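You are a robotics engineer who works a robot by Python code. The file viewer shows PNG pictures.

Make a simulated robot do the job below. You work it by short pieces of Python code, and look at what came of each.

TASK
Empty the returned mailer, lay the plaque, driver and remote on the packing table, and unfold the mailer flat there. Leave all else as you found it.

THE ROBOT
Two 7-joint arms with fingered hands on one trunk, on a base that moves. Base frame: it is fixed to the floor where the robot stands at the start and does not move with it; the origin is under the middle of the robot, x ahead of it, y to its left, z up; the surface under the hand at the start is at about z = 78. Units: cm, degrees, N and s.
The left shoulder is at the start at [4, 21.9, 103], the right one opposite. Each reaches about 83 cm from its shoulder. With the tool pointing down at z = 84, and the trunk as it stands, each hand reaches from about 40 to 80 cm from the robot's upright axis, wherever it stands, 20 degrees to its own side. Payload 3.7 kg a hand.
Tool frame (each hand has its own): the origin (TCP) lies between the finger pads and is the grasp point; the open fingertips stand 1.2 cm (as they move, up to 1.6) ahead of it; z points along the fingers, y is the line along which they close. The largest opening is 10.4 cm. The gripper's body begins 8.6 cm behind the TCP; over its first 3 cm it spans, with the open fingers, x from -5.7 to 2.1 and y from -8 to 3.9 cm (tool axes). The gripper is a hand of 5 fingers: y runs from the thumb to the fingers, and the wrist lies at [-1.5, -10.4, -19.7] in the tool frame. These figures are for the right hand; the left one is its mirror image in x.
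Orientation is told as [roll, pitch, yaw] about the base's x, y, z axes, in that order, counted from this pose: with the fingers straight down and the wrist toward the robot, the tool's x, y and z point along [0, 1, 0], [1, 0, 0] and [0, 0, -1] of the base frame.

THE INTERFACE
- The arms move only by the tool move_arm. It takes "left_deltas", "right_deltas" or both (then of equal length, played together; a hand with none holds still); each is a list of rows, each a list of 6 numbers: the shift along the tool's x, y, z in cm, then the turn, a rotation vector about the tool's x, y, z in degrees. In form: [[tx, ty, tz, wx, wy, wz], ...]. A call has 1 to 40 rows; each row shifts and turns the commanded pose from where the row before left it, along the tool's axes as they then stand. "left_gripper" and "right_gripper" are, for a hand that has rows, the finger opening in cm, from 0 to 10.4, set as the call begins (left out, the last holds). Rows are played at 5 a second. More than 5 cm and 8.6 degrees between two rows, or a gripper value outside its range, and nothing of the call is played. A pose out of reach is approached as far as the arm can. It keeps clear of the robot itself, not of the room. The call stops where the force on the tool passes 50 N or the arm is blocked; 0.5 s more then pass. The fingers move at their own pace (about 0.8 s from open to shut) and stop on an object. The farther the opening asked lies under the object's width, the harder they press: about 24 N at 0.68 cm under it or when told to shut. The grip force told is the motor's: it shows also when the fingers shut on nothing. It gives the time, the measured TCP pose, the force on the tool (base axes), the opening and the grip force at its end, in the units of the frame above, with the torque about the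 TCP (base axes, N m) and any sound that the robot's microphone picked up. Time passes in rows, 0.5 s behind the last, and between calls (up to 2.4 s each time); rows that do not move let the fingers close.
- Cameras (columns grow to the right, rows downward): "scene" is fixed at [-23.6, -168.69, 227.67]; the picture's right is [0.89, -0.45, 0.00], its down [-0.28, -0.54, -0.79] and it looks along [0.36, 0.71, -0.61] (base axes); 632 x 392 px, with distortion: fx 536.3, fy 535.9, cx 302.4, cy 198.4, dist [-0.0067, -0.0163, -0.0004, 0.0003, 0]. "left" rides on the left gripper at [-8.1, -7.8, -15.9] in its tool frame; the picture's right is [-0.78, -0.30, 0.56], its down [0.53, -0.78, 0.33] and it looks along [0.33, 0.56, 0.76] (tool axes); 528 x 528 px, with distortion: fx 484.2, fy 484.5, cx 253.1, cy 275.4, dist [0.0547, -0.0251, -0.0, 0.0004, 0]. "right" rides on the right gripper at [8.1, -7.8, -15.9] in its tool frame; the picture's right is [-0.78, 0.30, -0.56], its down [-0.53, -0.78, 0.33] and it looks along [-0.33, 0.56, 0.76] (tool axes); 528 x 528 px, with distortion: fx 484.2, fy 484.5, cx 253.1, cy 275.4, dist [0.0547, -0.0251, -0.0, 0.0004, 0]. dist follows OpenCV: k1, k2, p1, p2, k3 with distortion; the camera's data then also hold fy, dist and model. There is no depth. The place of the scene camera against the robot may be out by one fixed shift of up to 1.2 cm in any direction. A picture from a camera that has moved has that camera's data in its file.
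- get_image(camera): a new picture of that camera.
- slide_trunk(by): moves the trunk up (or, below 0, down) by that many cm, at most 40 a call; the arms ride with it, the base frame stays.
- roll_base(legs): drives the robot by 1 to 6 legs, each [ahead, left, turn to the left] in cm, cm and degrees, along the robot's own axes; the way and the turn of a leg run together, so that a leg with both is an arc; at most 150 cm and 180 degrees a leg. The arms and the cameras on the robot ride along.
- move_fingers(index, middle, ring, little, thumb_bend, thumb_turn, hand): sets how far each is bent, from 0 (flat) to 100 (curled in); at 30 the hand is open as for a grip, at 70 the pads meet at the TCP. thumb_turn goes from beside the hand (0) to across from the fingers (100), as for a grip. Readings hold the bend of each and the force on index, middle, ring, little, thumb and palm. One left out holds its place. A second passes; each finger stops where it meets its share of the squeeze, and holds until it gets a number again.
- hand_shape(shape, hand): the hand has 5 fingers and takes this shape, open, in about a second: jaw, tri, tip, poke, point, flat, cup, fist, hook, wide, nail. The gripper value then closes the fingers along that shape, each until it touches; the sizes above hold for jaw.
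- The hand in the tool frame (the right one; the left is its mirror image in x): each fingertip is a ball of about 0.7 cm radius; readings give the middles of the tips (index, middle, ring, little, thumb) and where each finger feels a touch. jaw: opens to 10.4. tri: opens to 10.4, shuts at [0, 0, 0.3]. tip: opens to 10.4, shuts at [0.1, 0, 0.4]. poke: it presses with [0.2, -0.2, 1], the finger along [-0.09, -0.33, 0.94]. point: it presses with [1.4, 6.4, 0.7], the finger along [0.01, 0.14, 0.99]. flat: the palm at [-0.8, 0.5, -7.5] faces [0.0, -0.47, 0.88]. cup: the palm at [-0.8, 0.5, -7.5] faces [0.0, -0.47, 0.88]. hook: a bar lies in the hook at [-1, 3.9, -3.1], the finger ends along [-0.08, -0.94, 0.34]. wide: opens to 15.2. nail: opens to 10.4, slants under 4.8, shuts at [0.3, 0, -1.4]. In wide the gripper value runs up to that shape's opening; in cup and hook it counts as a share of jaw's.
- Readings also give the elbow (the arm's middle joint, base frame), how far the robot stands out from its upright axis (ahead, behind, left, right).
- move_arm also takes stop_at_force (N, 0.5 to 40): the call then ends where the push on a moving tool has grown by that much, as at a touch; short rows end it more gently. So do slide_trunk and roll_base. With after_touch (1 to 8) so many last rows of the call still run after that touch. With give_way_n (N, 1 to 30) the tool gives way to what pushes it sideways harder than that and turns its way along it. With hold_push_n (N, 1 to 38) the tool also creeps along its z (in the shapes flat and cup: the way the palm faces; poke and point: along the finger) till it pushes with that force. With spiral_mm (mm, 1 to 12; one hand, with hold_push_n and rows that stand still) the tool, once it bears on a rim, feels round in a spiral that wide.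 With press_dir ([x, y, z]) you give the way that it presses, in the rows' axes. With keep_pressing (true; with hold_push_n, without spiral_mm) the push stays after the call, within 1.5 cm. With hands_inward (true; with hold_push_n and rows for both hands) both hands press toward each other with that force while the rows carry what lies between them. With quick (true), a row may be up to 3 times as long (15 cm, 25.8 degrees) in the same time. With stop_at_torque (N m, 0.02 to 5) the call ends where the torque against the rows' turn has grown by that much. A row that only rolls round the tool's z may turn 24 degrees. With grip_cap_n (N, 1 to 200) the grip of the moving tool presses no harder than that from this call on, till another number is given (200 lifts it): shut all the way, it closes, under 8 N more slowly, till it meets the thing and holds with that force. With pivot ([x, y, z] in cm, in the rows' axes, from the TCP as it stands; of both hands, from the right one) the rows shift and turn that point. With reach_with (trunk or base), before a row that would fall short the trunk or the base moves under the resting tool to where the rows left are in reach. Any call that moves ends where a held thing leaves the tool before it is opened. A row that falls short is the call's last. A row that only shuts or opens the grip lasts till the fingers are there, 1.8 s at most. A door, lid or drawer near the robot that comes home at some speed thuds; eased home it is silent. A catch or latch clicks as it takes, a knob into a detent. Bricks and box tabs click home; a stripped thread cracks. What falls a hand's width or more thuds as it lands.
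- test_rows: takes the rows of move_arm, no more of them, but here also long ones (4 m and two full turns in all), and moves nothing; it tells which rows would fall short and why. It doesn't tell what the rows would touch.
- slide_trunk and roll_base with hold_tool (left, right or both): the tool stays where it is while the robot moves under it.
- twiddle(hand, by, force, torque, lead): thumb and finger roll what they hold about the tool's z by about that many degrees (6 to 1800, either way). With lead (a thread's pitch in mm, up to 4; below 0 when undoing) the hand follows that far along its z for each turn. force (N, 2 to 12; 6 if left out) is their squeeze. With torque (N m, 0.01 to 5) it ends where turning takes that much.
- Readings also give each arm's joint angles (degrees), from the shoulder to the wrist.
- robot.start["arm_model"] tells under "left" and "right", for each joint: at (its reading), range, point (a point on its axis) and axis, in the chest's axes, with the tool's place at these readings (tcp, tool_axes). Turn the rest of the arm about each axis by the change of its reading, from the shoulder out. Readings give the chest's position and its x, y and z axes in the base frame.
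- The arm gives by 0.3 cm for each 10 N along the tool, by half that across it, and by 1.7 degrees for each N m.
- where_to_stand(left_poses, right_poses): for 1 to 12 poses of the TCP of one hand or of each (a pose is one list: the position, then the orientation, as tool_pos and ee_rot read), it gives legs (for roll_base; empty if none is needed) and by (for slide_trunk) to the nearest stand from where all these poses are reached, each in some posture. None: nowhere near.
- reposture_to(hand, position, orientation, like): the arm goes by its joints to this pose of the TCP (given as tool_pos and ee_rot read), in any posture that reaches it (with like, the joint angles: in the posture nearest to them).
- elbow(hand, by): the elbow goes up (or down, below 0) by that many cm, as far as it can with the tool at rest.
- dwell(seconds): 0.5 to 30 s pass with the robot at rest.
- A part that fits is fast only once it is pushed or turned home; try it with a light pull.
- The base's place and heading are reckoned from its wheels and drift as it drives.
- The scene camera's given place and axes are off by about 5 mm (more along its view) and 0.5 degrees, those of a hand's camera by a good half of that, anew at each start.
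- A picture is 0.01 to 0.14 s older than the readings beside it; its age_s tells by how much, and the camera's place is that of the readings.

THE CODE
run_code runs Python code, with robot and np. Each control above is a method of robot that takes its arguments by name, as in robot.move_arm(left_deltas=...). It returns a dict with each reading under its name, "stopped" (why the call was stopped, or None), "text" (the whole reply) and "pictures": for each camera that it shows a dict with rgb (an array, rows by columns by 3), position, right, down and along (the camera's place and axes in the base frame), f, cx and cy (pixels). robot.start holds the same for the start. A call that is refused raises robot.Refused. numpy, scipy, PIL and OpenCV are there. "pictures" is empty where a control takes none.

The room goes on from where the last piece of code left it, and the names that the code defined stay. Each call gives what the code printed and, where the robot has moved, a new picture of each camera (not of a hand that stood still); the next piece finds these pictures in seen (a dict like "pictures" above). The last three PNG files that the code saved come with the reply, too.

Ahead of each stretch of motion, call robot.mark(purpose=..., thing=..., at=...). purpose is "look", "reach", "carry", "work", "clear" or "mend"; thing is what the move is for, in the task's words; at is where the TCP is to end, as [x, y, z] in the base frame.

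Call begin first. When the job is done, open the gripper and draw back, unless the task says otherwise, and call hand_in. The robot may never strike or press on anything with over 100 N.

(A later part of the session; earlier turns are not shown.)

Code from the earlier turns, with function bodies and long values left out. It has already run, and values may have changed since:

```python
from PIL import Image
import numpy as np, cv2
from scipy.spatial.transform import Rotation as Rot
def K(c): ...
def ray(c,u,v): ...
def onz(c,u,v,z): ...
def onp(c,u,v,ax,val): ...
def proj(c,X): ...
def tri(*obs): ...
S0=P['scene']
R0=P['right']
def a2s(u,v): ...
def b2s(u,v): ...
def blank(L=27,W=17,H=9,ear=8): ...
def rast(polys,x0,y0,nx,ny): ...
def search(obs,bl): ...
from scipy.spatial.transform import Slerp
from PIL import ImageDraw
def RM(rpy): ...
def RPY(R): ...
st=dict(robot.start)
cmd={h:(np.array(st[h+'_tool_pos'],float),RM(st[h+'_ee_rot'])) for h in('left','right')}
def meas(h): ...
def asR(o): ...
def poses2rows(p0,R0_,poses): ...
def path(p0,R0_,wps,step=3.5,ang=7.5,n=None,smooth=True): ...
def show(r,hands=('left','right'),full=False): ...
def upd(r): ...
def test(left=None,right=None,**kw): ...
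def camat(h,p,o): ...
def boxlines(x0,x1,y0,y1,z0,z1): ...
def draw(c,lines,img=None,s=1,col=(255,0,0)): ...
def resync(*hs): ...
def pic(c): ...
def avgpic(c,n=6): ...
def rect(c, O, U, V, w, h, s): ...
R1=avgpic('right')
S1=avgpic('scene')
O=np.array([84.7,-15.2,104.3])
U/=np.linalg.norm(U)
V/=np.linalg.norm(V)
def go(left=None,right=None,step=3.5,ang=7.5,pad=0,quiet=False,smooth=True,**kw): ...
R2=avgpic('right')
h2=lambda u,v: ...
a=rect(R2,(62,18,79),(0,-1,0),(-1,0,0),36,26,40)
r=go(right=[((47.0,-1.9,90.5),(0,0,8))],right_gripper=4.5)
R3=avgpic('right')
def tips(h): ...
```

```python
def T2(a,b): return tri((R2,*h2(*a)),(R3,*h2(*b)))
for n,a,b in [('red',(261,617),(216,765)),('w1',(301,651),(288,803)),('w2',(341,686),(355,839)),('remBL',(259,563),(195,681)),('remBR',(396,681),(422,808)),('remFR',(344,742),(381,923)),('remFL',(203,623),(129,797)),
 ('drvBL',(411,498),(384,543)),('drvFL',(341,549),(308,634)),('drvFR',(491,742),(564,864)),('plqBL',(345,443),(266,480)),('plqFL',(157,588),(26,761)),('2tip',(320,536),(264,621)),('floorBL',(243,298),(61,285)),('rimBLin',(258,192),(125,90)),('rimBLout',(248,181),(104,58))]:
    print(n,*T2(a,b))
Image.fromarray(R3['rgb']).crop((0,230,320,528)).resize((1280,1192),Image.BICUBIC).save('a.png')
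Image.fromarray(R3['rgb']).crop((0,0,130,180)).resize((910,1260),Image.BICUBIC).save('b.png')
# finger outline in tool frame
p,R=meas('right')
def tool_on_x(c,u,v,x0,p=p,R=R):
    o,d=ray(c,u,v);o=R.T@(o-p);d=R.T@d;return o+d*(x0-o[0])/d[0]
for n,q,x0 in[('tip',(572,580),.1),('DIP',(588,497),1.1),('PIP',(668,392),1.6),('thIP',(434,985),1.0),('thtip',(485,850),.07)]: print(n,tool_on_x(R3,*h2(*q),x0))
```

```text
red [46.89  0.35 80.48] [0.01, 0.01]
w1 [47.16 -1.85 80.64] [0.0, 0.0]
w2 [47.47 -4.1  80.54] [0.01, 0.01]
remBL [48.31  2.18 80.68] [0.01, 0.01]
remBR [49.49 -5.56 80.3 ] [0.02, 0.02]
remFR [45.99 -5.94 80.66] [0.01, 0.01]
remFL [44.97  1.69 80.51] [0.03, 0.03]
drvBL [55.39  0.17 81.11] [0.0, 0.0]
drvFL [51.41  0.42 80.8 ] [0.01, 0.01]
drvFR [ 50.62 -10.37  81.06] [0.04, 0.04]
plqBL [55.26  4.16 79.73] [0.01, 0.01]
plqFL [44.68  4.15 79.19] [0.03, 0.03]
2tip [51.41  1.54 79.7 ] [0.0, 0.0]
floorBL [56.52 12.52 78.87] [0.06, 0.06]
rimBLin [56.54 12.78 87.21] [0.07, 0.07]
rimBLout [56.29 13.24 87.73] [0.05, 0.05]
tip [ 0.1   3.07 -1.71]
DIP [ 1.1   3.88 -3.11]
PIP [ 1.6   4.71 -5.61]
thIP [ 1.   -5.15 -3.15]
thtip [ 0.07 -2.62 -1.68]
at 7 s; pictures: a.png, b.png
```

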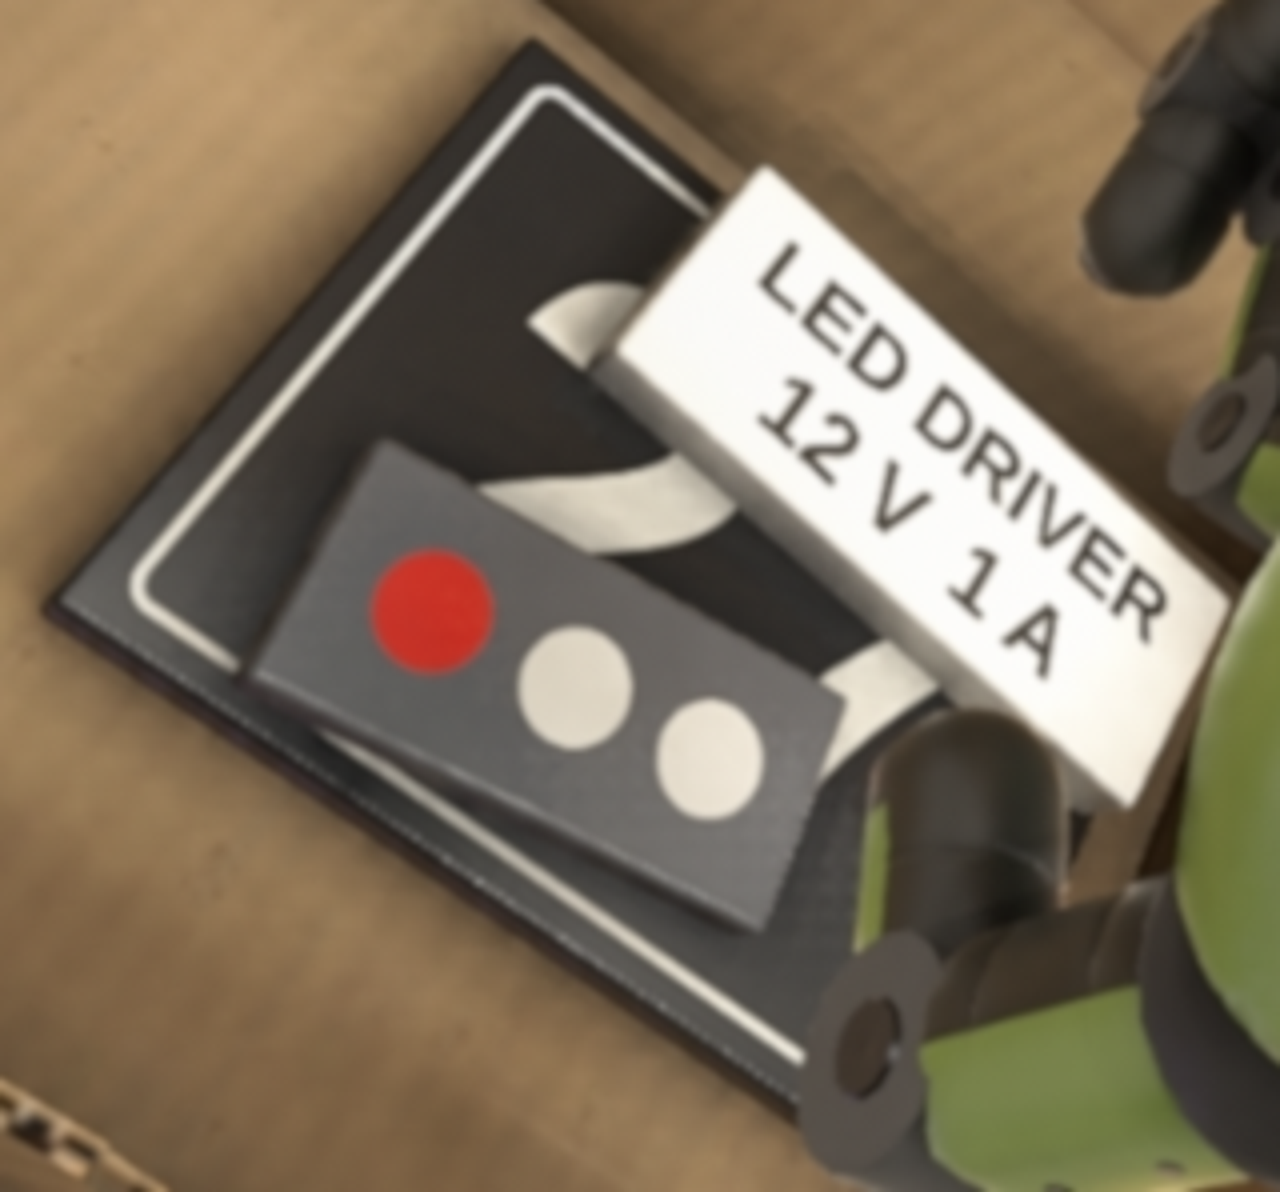

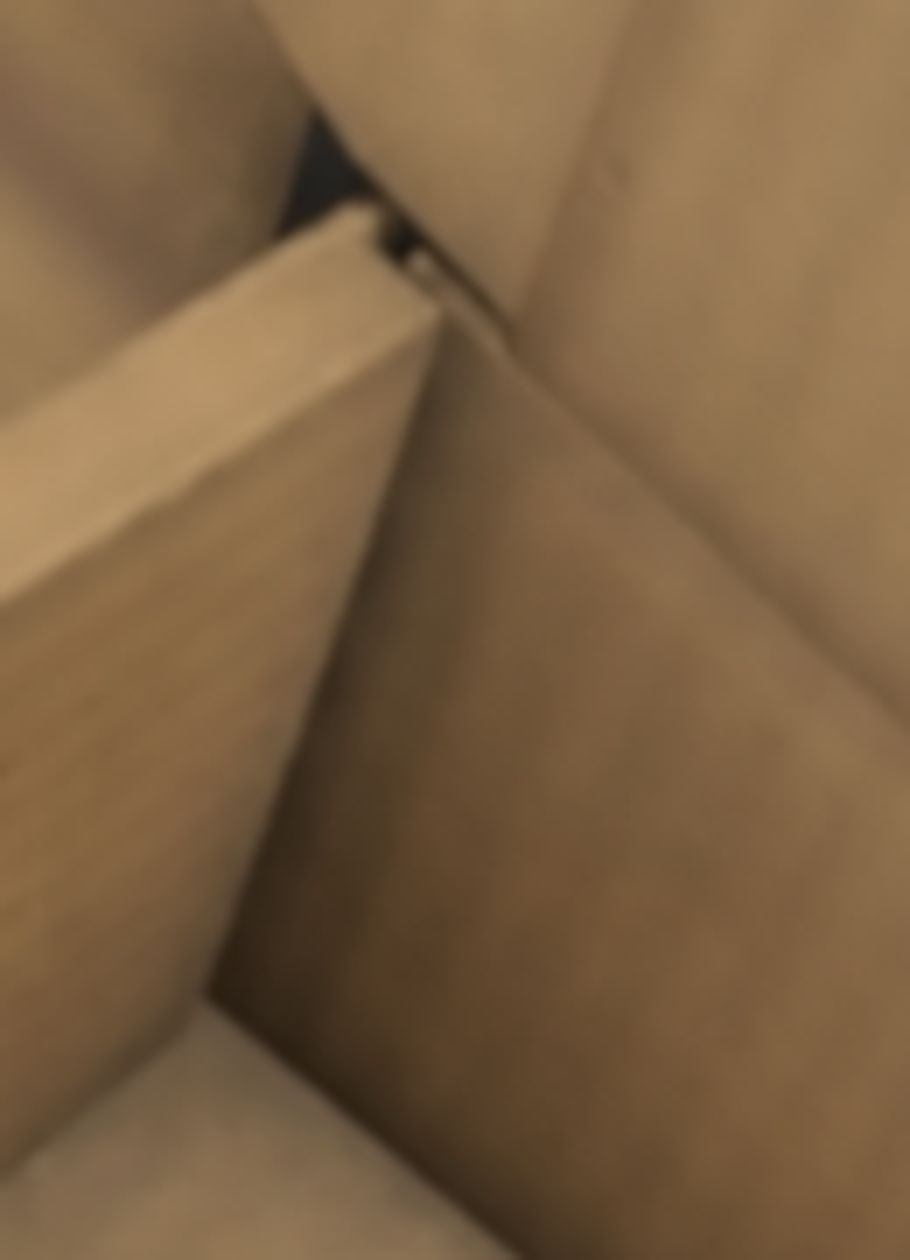

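```python
r=go(right=[((47.0,-1.95,81.0),(0,0,7.5))],right_gripper=4.1,step=3)
R4=avgpic('right')
r=go(right=[((47.0,-1.95,78.2),(0,0,7.5))],step=0.35,stop_at_force=2.5)
print(tips('right'))
R5=avgpic('right')
Image.fromarray(np.hstack([R4['rgb'],R5['rgb']])).resize((1584,792),Image.BICUBIC).save('a.png')
```

```text
t 8.2 stopped None
right pos [47.02, -1.79, 81.14] rot [0.1, 0.1, 7.7] F [0.3, 0.1, 0.1] T [0.0, 0.02, -0.04] open 4.17 grip 0.0 ff [0.0, 0.1, 0.0, 0.0, 0.0, 0.0]
   q [61.0, 24.4, -88.3, 104.4, 25.5, -76.8, 78.1] elbow [29.93, -33.15, 103.65]
    right joints allow a turn about the tool's z of: [120.0, -210.0]
t 10.0 stopped stopped in row 7 (right hand): the force on the tool changed by as much as was asked; the commanded pose now lies on the row's line, as far along as the tool got
right pos [47.23, -1.82, 79.49] rot [0.0, -0.2, 7.7] F [-1.6, -0.2, 0.4] T [0.0, -0.03, 0.0] open 4.17 grip 0.0 ff [1.0, 0.0, 0.0, 0.0, 0.0, 0.0]
   q [59.3, 24.1, -88.8, 102.6, 23.5, -75.1, 78.2] elbow [29.28, -33.11, 102.97]
    right_touch: [[0.01, 4.13, -1.23], -, -, -, -] | right joints allow a turn about the tool's z of: [120.0, -60.0] | stopped in row 7 (right hand): the force on the tool changed by as much as was asked; the commanded pose now lies on the row's line, as far along as the tool got
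[[49.96 -1.33 80.89]
 [47.   -2.72 84.19]
 [46.94 -4.42 85.08]
 [46.89 -5.6  85.69]
 [44.29 -2.01 81.02]]
at 10 s; pictures: scene, right, a.png
```

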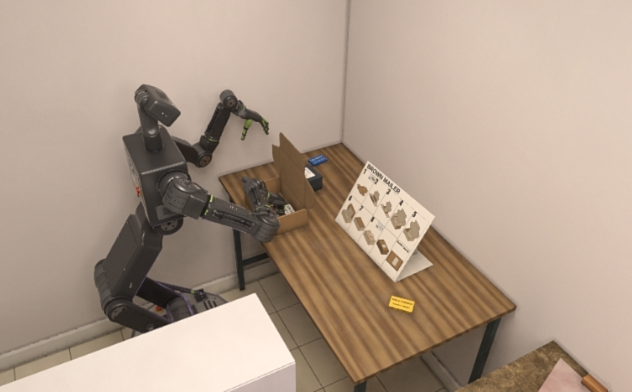

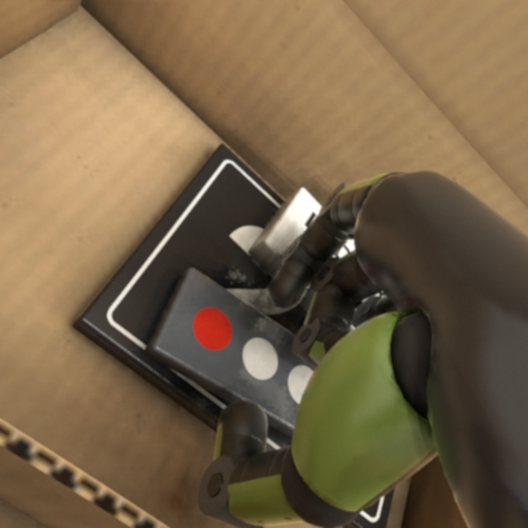

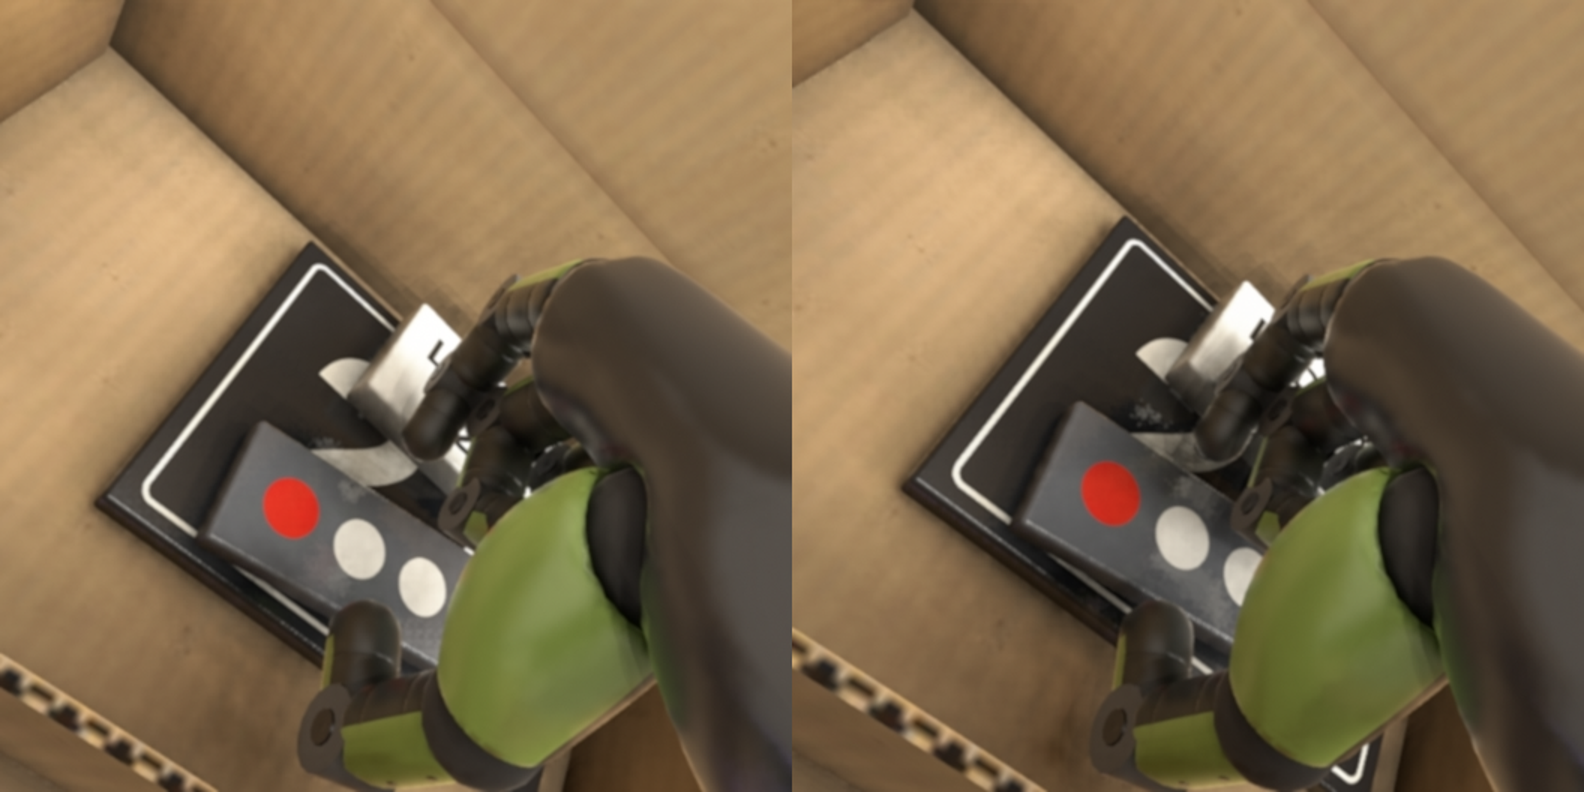

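```python
def nearest_on(p0,R0_,ps,h):
    m,M=meas(h);best=None;pp,RR=p0,R0_
    for q,Q in ps:
        sl=Slerp([0,1],Rot.from_matrix(np.array([RR,Q])))
        for t in np.linspace(0,1,11):
            x=pp+(q-pp)*t;X=sl(t).as_matrix();e=np.linalg.norm(x-m)**2+(0.15*np.degrees(Rot.from_matrix(X.T@M).magnitude()))**2
            if best is None or e<best[0]: best=(e,x,X)
        pp,RR=q,Q
    return best[1],best[2]
def go(left=None,right=None,step=3.5,ang=7.5,pad=0,quiet=False,smooth=True,n=None,**kw):
    W={h:w for h,w in(('left',left),('right',right)) if w}
    n=n or max(len(path(*cmd[h],w,step,ang)) for h,w in W.items())
    ps={h:path(*cmd[h],w,step,ang,n,smooth) for h,w in W.items()}
    a={h+'_deltas':poses2rows(*cmd[h],ps[h])+[[0.]*6]*pad for h in W}
    r=robot.move_arm(**a,**kw);upd(r)
    for h in W:
        if kw.get('hold_push_n') or kw.get('give_way_n'): cmd[h]=meas(h)
        elif r['stopped']: cmd[h]=nearest_on(*cmd[h],ps[h],h)
        else: cmd[h]=ps[h][-1]
    if not quiet: show(r,tuple(W))
    return r
cmd['right']=(np.array([47.0,-1.95,79.5]),RM((0,0,7.5)))
r=go(right=[((46.78,-1.98,79.3),None),((46.78,-1.98,78.2),None)],step=0.3,stop_at_force=3)
print(tips('right'),cmd['right'][0])
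```

```text
t 11.2 stopped stopped in row 3 (right hand): the force on the tool changed by as much as was asked; the commanded pose now lies on the row's line, as far along as the tool got
right pos [46.99, -1.95, 79.57] rot [0.0, -0.2, 7.8] F [-0.4, 0.2, 1.5] T [-0.02, -0.11, 0.0] open 4.17 grip 0.0 ff [1.4, 0.1, 0.0, 0.1, 0.0, 0.0]
   q [59.0, 24.3, -88.8, 102.9, 23.3, -75.2, 78.3] elbow [29.47, -33.13, 102.61]
    right_touch: [[0.06, 4.13, -1.2], -, -, -, -] | right joints allow a turn about the tool's z of: [120.0, -60.0] | stopped in row 3 (right hand): the force on the tool changed by as much as was asked; the commanded pose now lies on the row's line, as far along as the tool got
[[49.72 -1.45 80.97]
 [46.76 -2.85 84.27]
 [46.7  -4.55 85.16]
 [46.66 -5.73 85.77]
 [44.05 -2.14 81.1 ]] [47.   -1.95 79.5 ]
at 11 s; pictures: scene
```

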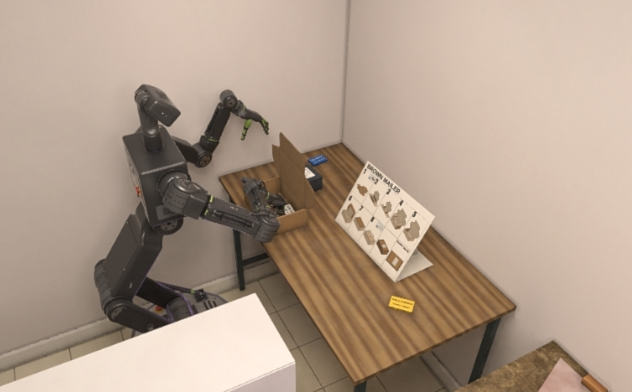

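```python
cmd['right']=(np.array([46.78,-1.98,79.45]),RM((0,0,7.5)))
R6=avgpic('right')
def poly(pts): return [(pts[i],pts[(i+1)%len(pts)]) for i in range(len(pts))]
REM=[(48.31,2.18,80.55),(49.45,-5.53,80.55),(45.99,-5.94,80.55),(44.93,1.69,80.55)]
DRV=[(55.39,.17,81),(54.75,-10.7,81),(50.62,-10.37,81),(51.35,.42,81)]
im=draw(R6,poly(REM)+poly(DRV),s=4)
d=ImageDraw.Draw(im)
p,R=meas('right')
for X,col in[(tips('right')[0],'cyan'),(tips('right')[4],'cyan'),(p+R@np.array([.06,4.13,-1.2]),'yellow')]:
    u,v=(proj(R6,X)[0]+.5)*4;d.ellipse([u-5,v-5,u+5,v+5],outline=col)
im.crop((500,650,1500,1950)).save('a.png');print(st['right_fingertips'])
```

```text
[[0.12, 2.78, -1.39], [-0.86, -0.33, -4.7], [-2.54, -0.62, -5.59], [-3.7, -0.82, -6.2], [0.21, -2.93, -1.54]]
at 11 s; pictures: a.png
```

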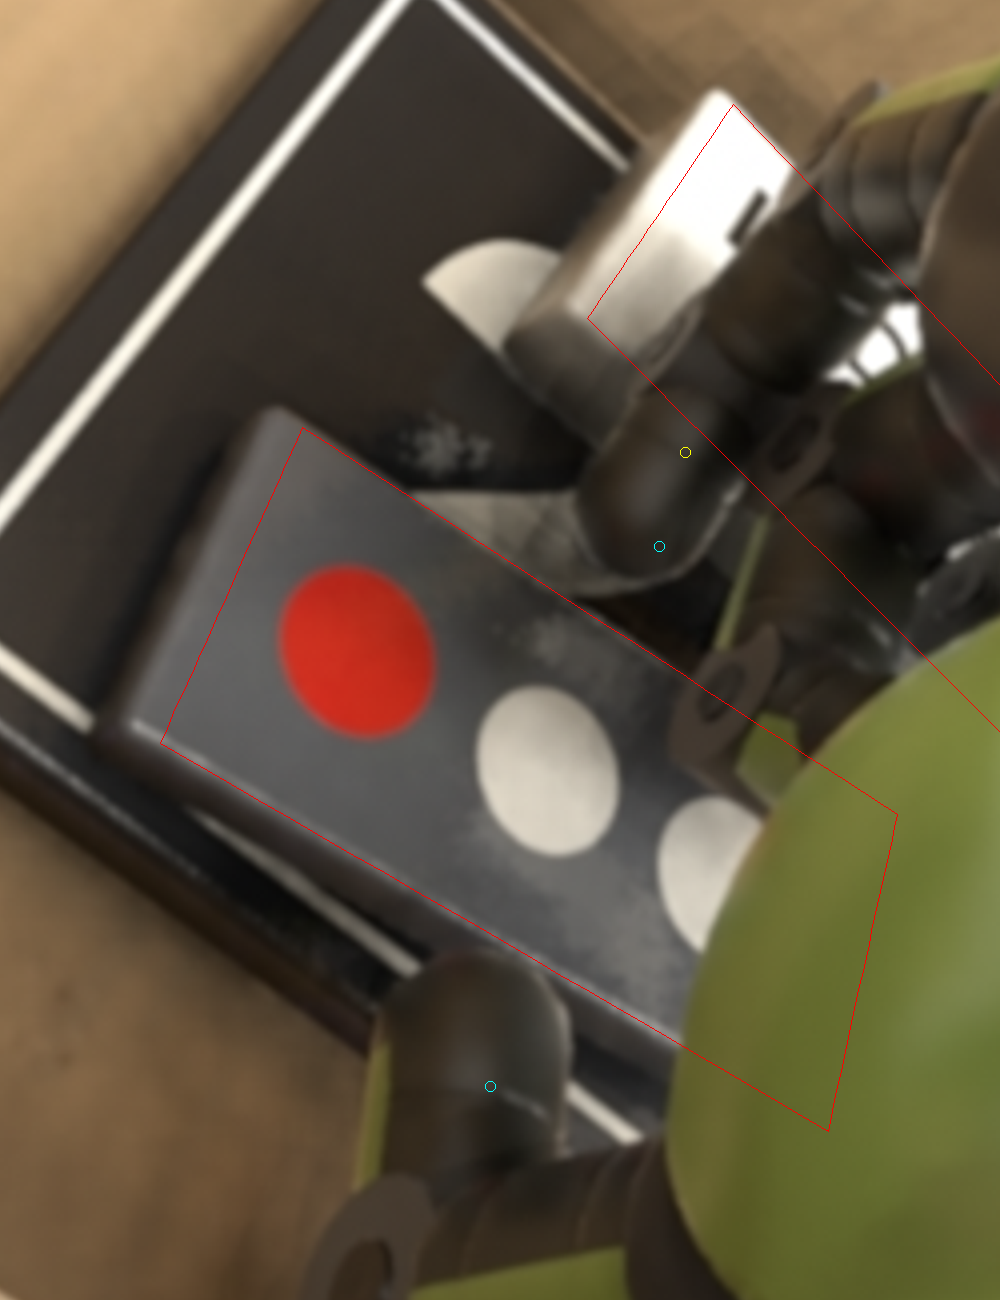

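```python
r=go(right=[((46.55,-0.6,79.55),None)],step=0.8,quiet=True)
r=go(right=[((46.55,-0.6,78.2),None)],step=0.3,stop_at_force=3)
print(tips('right'),cmd['right'][0])
R6=avgpic('right');Image.fromarray(R6['rgb']).resize((1056,1056),Image.BICUBIC).save('a.png')
```

```text
t 13.1 stopped stopped in row 3 (right hand): the force on the tool changed by as much as was asked; the commanded pose now lies on the row's line, as far along as the tool got
right pos [46.72, -0.4, 79.28] rot [0.0, -0.2, 7.7] F [0.0, -0.6, 1.2] T [0.05, -0.13, 0.02] open 4.16 grip 0.0 ff [2.1, 0.1, 0.2, 0.0, 0.0, 0.0]
   q [58.6, 22.0, -88.6, 101.9, 22.7, -76.6, 78.8] elbow [29.94, -32.11, 102.59]
    right_touch: [[0.04, 4.43, -1.23], -, -, -, -] | right joints allow a turn about the tool's z of: [120.0, -60.0] | stopped in row 3 (right hand): the force on the tool changed by as much as was asked; the commanded pose now lies on the row's line, as far along as the tool got
[[49.5   0.07 80.71]
 [46.49 -1.3  83.98]
 [46.43 -3.   84.87]
 [46.38 -4.18 85.48]
 [43.78 -0.59 80.81]] [46.55 -0.6  79.28]
at 13 s; pictures: scene, right, a.png
```

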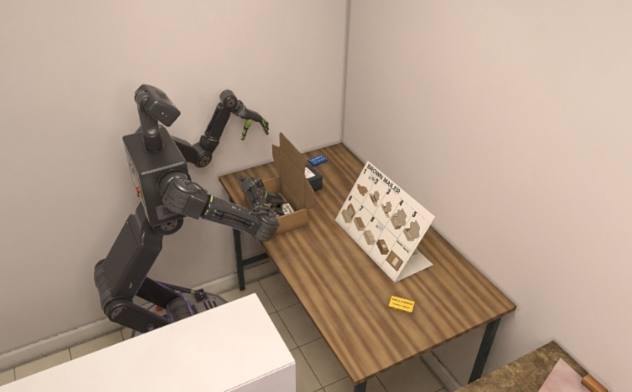

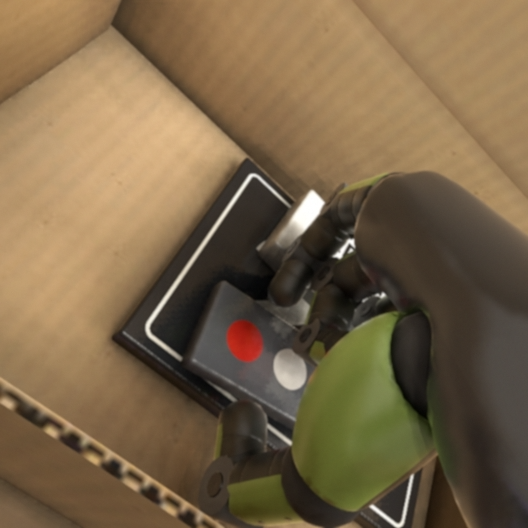

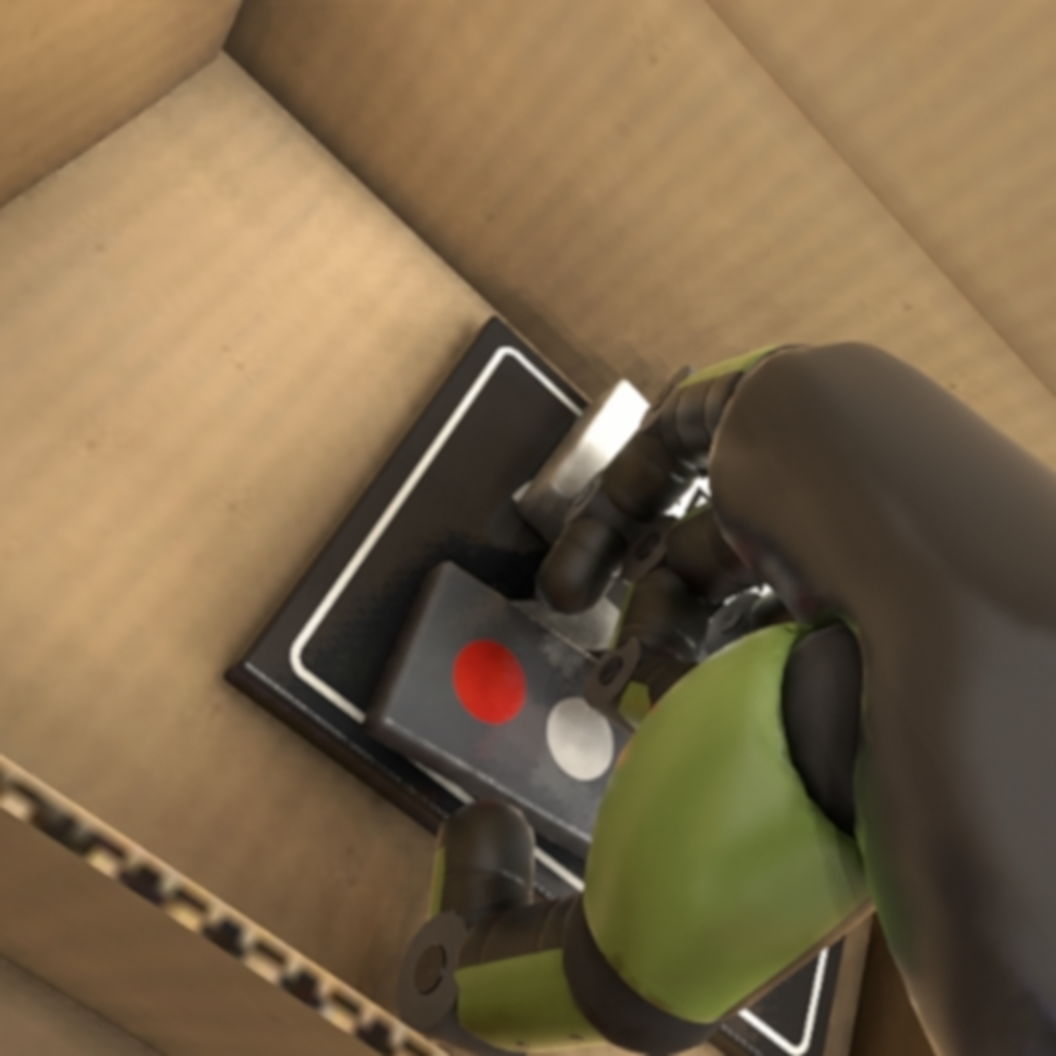

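```python
r=go(right=[((45.95,-0.68,79.33),None)],step=0.6,quiet=True)
r=go(right=[((45.95,-0.68,78.0),None)],step=0.25,stop_at_force=3)
print(tips('right'),cmd['right'][0])
R6=avgpic('right');Image.fromarray(R6['rgb']).resize((1056,1056),Image.BICUBIC).save('a.png')
```

```text
t 15.5 stopped stopped in row 6 (right hand): the force on the tool changed by as much as was asked; the commanded pose now lies on the row's line, as far along as the tool got
right pos [46.0, -0.66, 78.73] rot [0.0, -0.1, 7.8] F [-0.1, -0.2, 2.4] T [-0.02, -0.04, -0.03] open 4.15 grip 0.1 ff [1.6, 0.0, 0.2, 0.0, 0.0, 0.0]
   q [57.4, 22.3, -88.8, 102.3, 21.5, -76.4, 79.2] elbow [29.59, -32.14, 101.92]
    right_touch: [[0.5, 2.41, -0.54], -, -, -, -] | right joints allow a turn about the tool's z of: [120.0, -60.0] | stopped in row 6 (right hand): the force on the tool changed by as much as was asked; the commanded pose now lies on the row's line, as far along as the tool got
[[48.67 -0.21 80.12]
 [45.78 -1.56 83.43]
 [45.72 -3.26 84.32]
 [45.68 -4.44 84.93]
 [43.07 -0.85 80.26]] [45.95 -0.68 78.73]
at 15 s; pictures: scene, right, a.png
```

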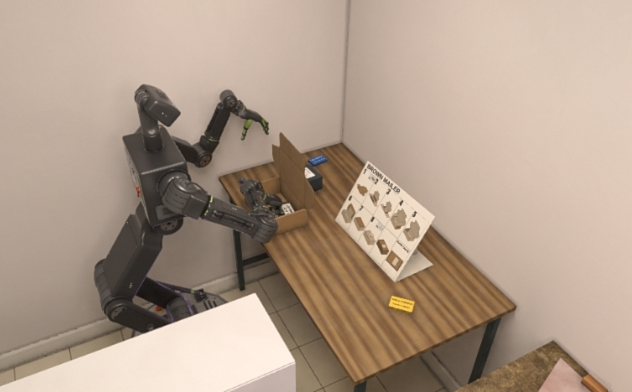

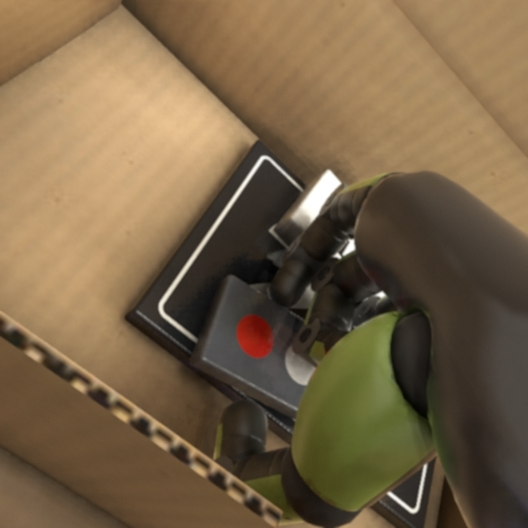

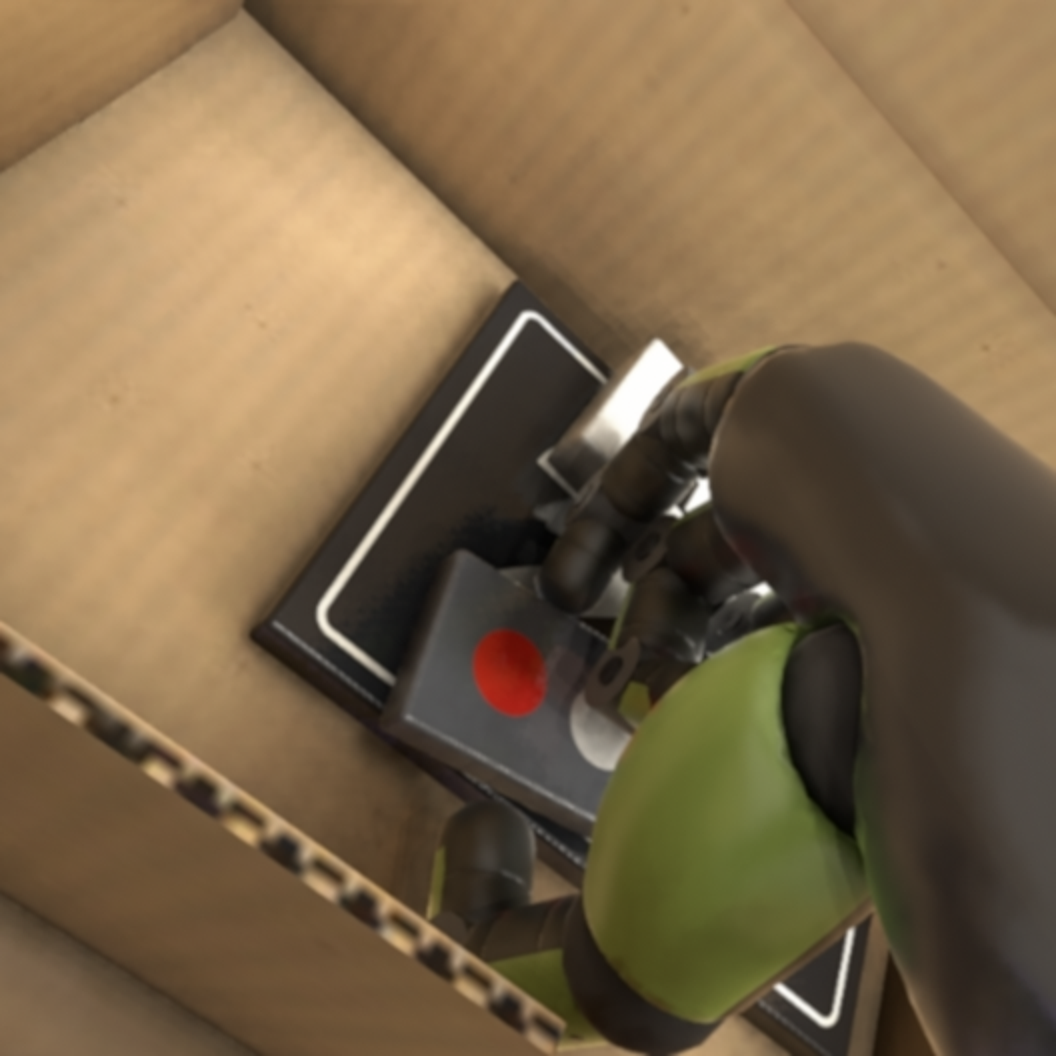

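```python
r=go(right=[((46.1,-0.66,78.85),None)],right_gripper=0,grip_cap_n=7,pad=5)
print(tips('right'))
robot.mark(purpose='carry',thing='remote',at=[54,-64,78])
r=go(right=[((46.5,-0.66,82),None)],step=0.8)
R6=avgpic('right');Image.fromarray(R6['rgb']).resize((1056,1056),Image.BICUBIC).save('a.png')
```

```text
t 17.1 stopped None
right pos [46.25, -0.71, 78.74] rot [0.0, -0.1, 7.8] F [-0.5, -0.2, 0.6] T [0.01, -0.02, 0.01] open 3.03 grip 6.9 ff [7.4, 0.0, 0.1, 0.1, 7.6, 0.0]
   q [57.5, 22.2, -88.7, 102.1, 21.7, -76.4, 78.9] elbow [29.36, -32.19, 101.58]
    right_touch: [[0.16, 1.69, -1.21], -, -, -, [0.15, -1.92, -1.2]] | right joints allow a turn about the tool's z of: [120.0, -60.0]
[[48.49 -0.18 80.  ]
 [46.04 -1.61 84.32]
 [46.06 -3.14 85.14]
 [46.03 -4.43 85.57]
 [43.78 -0.9  80.18]]
t 18.5 stopped None
right pos [46.63, -0.67, 81.81] rot [0.0, -0.1, 7.8] F [-0.3, -0.2, -0.2] T [-0.01, 0.0, 0.02] open 3.04 grip 7.2 ff [8.1, 0.0, 0.0, 0.1, 8.0, 0.1]
   q [60.0, 22.6, -86.2, 104.9, 25.1, -79.8, 77.4] elbow [30.06, -32.19, 103.12]
    right_touch: [[0.01, 1.64, -1.14], -, -, -, [0.18, -1.92, -1.26]] | right joints allow a turn about the tool's z of: [120.0, -210.0]
at 18 s; pictures: scene, right, a.png
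```

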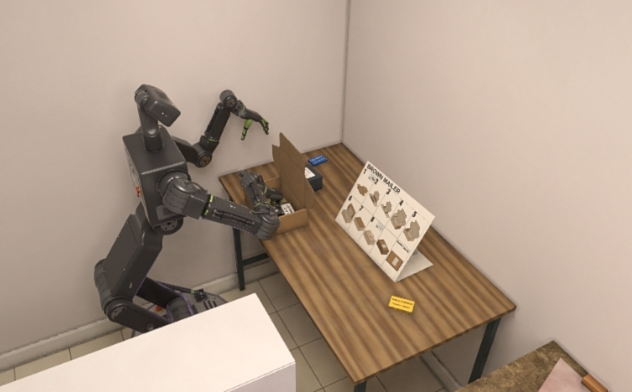

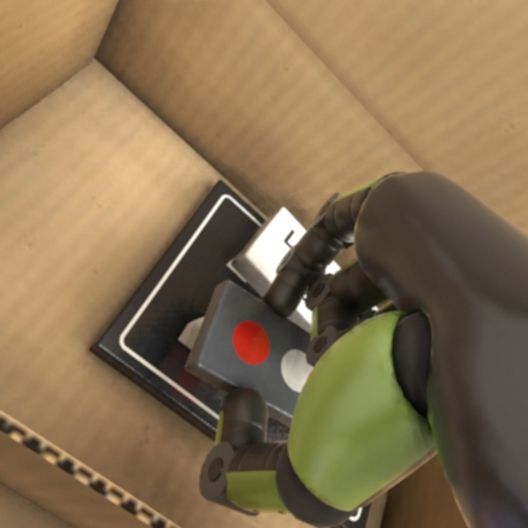

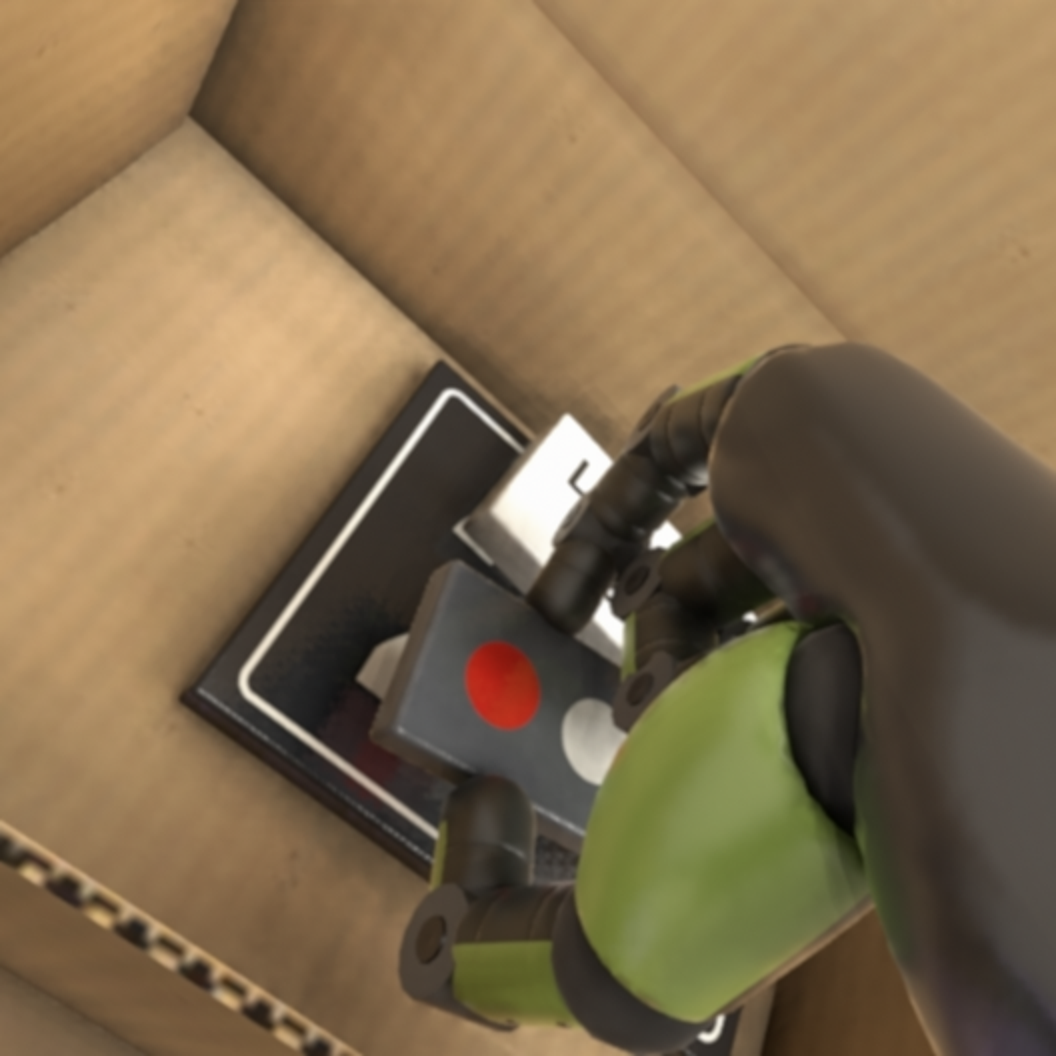

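```python
S=avgpic('scene',10)
a=S['rgb'][250:392,60:380].astype(float);a=(255*(a/255)**0.7).astype(np.uint8)
Image.fromarray(a).resize((1600,710),Image.BICUBIC).save('a.png')
for tgt,yaw in[((41,-78,77.4),-55),((56,-64,77.4),-40),((58,-66,77.4),-40),((50,-74,77.4),-48),((44,-82,77.4),-55)]:
    print(tgt);test(right=[((46.5,-1,93),None),((46,-20,93),(0,0,-5)),((tgt[0],tgt[1],84),(0,0,yaw)),(tgt,None)],step=5)
```

```text
(41, -78, 77.4)
20 rows: every row is in reach
right fingertips at the last pose, as now bent (base frame): [[42.6, -79.6, 78.5], [40.3, -78.3, 83.1], [38.8, -79.0, 83.6], [37.8, -79.6, 84.1], [40.0, -75.8, 78.7]]
(56, -64, 77.4)
17 rows: every row is in reach
right fingertips at the last pose, as now bent (base frame): [[57.9, -65.1, 78.5], [55.4, -64.5, 83.1], [54.1, -65.5, 83.7], [53.3, -66.3, 84.2], [54.5, -62.1, 78.7]]
(58, -66, 77.4)
17 rows: right hand would fall short: row 17 (row 17: the arm is stretched; short by 3.9 cm and 0.0 degrees; the last pose is in reach with the trunk moved by -10.0 cm; with reach_with the robot looks for a place from which the rows are in reach)
right fingertips at the last pose, as now bent (base frame): [[59.9, -67.2, 78.5], [57.4, -66.5, 83.1], [56.1, -67.5, 83.7], [55.3, -68.4, 84.2], [56.5, -64.1, 78.7]]
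(50, -74, 77.4)
19 rows: right hand would fall short: row 19 (row 19: the arm is stretched; short by 3.6 cm and 0.0 degrees; the last pose is in reach with the trunk moved by -5.0 cm; with reach_with the robot looks for a place from which the rows are in reach)
right fingertips at the last pose, as now bent (base frame): [[51.8, -75.4, 78.5], [49.4, -74.4, 83.1], [48.0, -75.2, 83.7], [47.0, -76.0, 84.2], [48.8, -71.9, 78.7]]
(44, -82, 77.4)
20 rows: right hand would fall short: row 19, 20 (row 19: the arm is stretched; short by 3.0 cm and 2.0 degrees; no clear posture reaches the last pose from here; it does with the base 7.1 cm ahead and -7.1 to the left; with reach_with the robot looks for a place from which the rows are in reach)
right fingertips at the last pose, as now bent (base frame): [[45.6, -83.6, 78.5], [43.3, -82.3, 83.1], [41.8, -82.9, 83.7], [40.7, -83.5, 84.2], [43.0, -79.8, 78.7]]
at 18 s; pictures: scene, a.png
```

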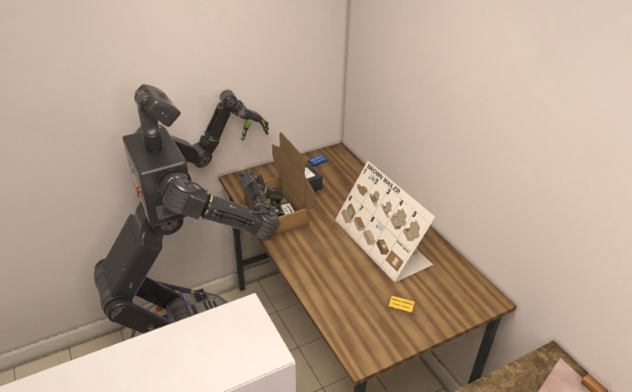

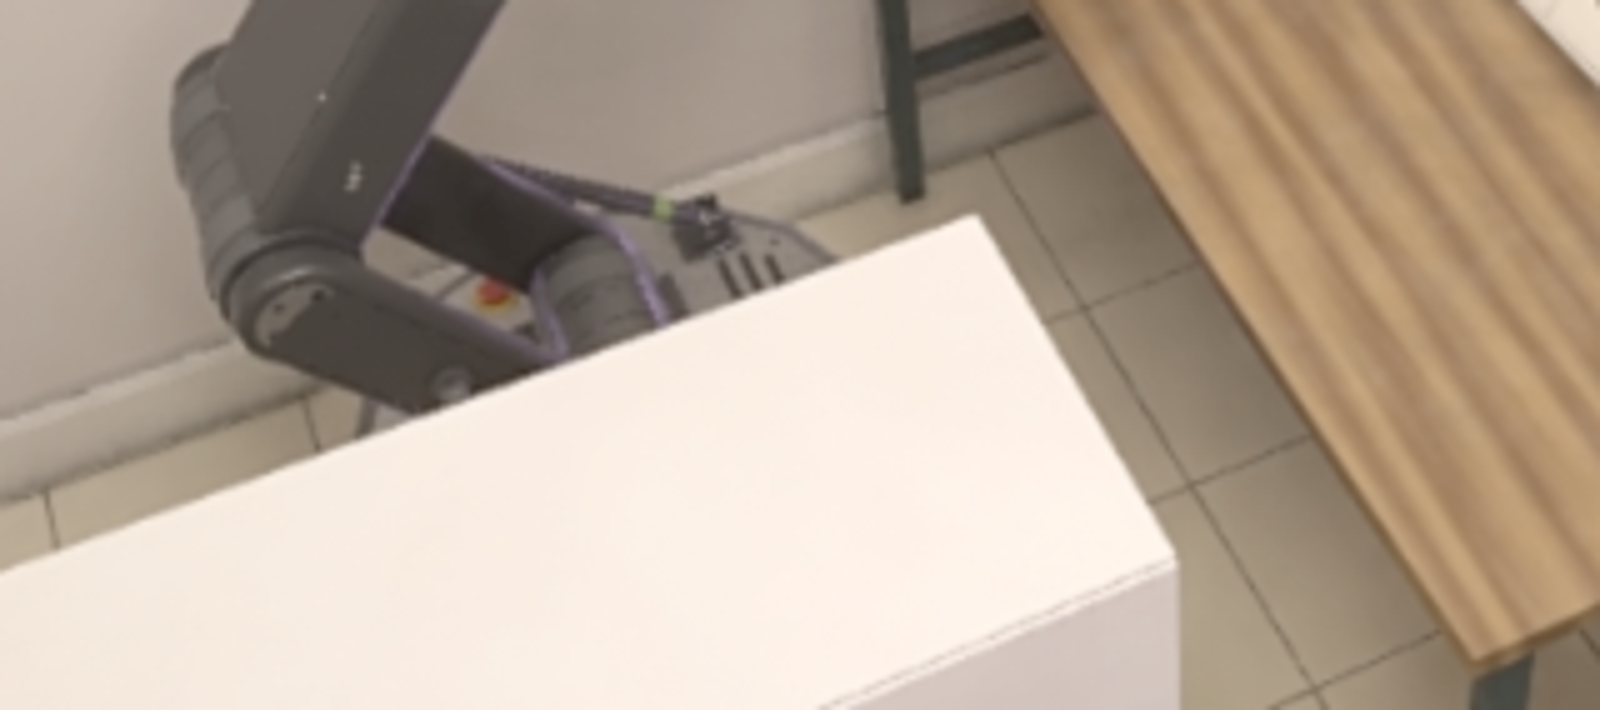

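```python
wp=[((46.5,-1,92.5),None),((46,-18,93),(0,0,-15)),((43.5,-62,86),(0,0,-100))]
test(right=wp+[((43.5,-62,77.3),None)],step=4.5)
c=camat('right',(43.5,-62,86),(0,0,-100));c['rgb']=R6['rgb']
im=draw(c,poly([(35.3,0,78),(35.3,-88.5,78),(100,-88.5,78),(100,0,78)]),s=2,col=(0,0,255))
for z,col in((90,'red'),(100,'yellow'),(110,'cyan'),(120,'magenta')):
    a=onz(S0,255,293,z);b=onz(S0,295,362,z)
    im=draw(c,boxlines(-60,a[0],b[1],a[1],0,z),img=im,s=2,col=col)
im.save('a.png')
```

```text
20 rows: every row is in reach
right fingertips at the last pose, as now bent (base frame): [[43.4, -64.1, 78.4], [42.8, -61.6, 83.0], [41.2, -61.0, 83.6], [40.1, -60.7, 84.1], [44.3, -59.6, 78.6]]
at 18 s; pictures: scene, a.png
```

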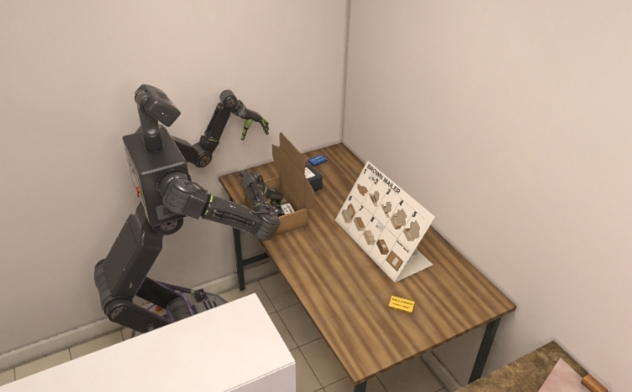

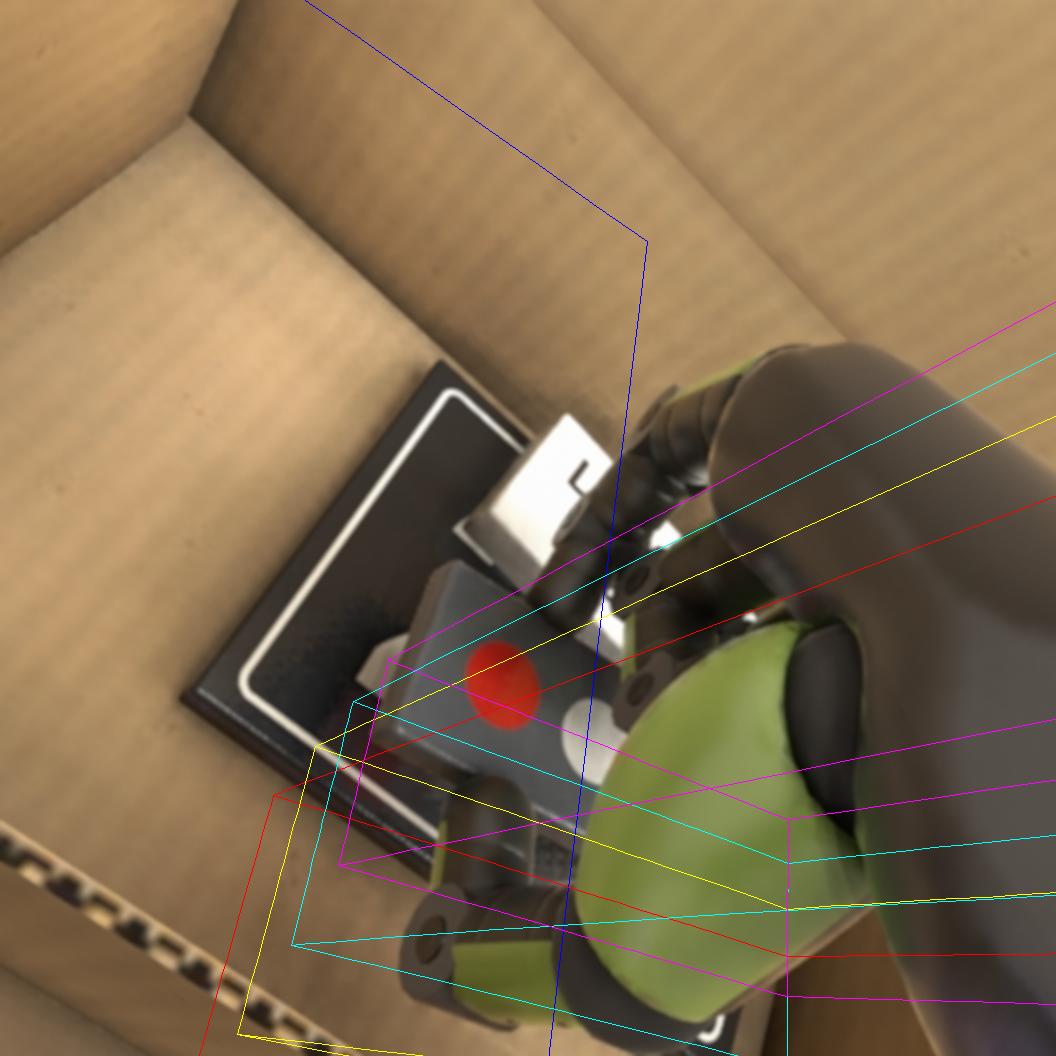

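```python
robot.mark(purpose='carry',thing='remote',at=[43.5,-62,77.5])
r=go(right=[((46.5,-1,91.5),None,3),((46,-18,92.5),(0,0,-15)),((43.5,-62,85),(0,0,-104))],step=4.2)
R7=avgpic('right')
im=draw(R7,poly([(35.3,0,78),(35.3,-88.5,78),(100,-88.5,78),(100,0,78)]),s=2,col=(0,0,255))
for z,col in((90,'red'),(100,'yellow'),(110,'cyan'),(120,'magenta')):
    b=onz(S0,295,362,z)
    im=draw(R7,[((b[0],b[1],0),b)],img=im,s=2,col=col)
im.save('a.png')
```

```text
t 23.6 stopped None
right pos [43.81, -61.89, 84.96] rot [0.0, -0.1, -103.9] F [0.0, -0.4, -0.5] T [-0.02, -0.03, 0.0] open 3.06 grip 6.6 ff [7.0, 0.0, 0.0, 0.0, 6.9, 0.0]
   q [57.2, 68.1, -67.8, 72.5, 45.9, -90.3, 110.5] elbow [15.67, -50.69, 111.1]
    right_touch: [[-0.05, 1.71, -1.23], -, -, -, [0.18, -1.83, -1.44]] | right joints allow a turn about the tool's z of: [50.0, -80.0]
at 24 s; pictures: scene, right, a.png
```

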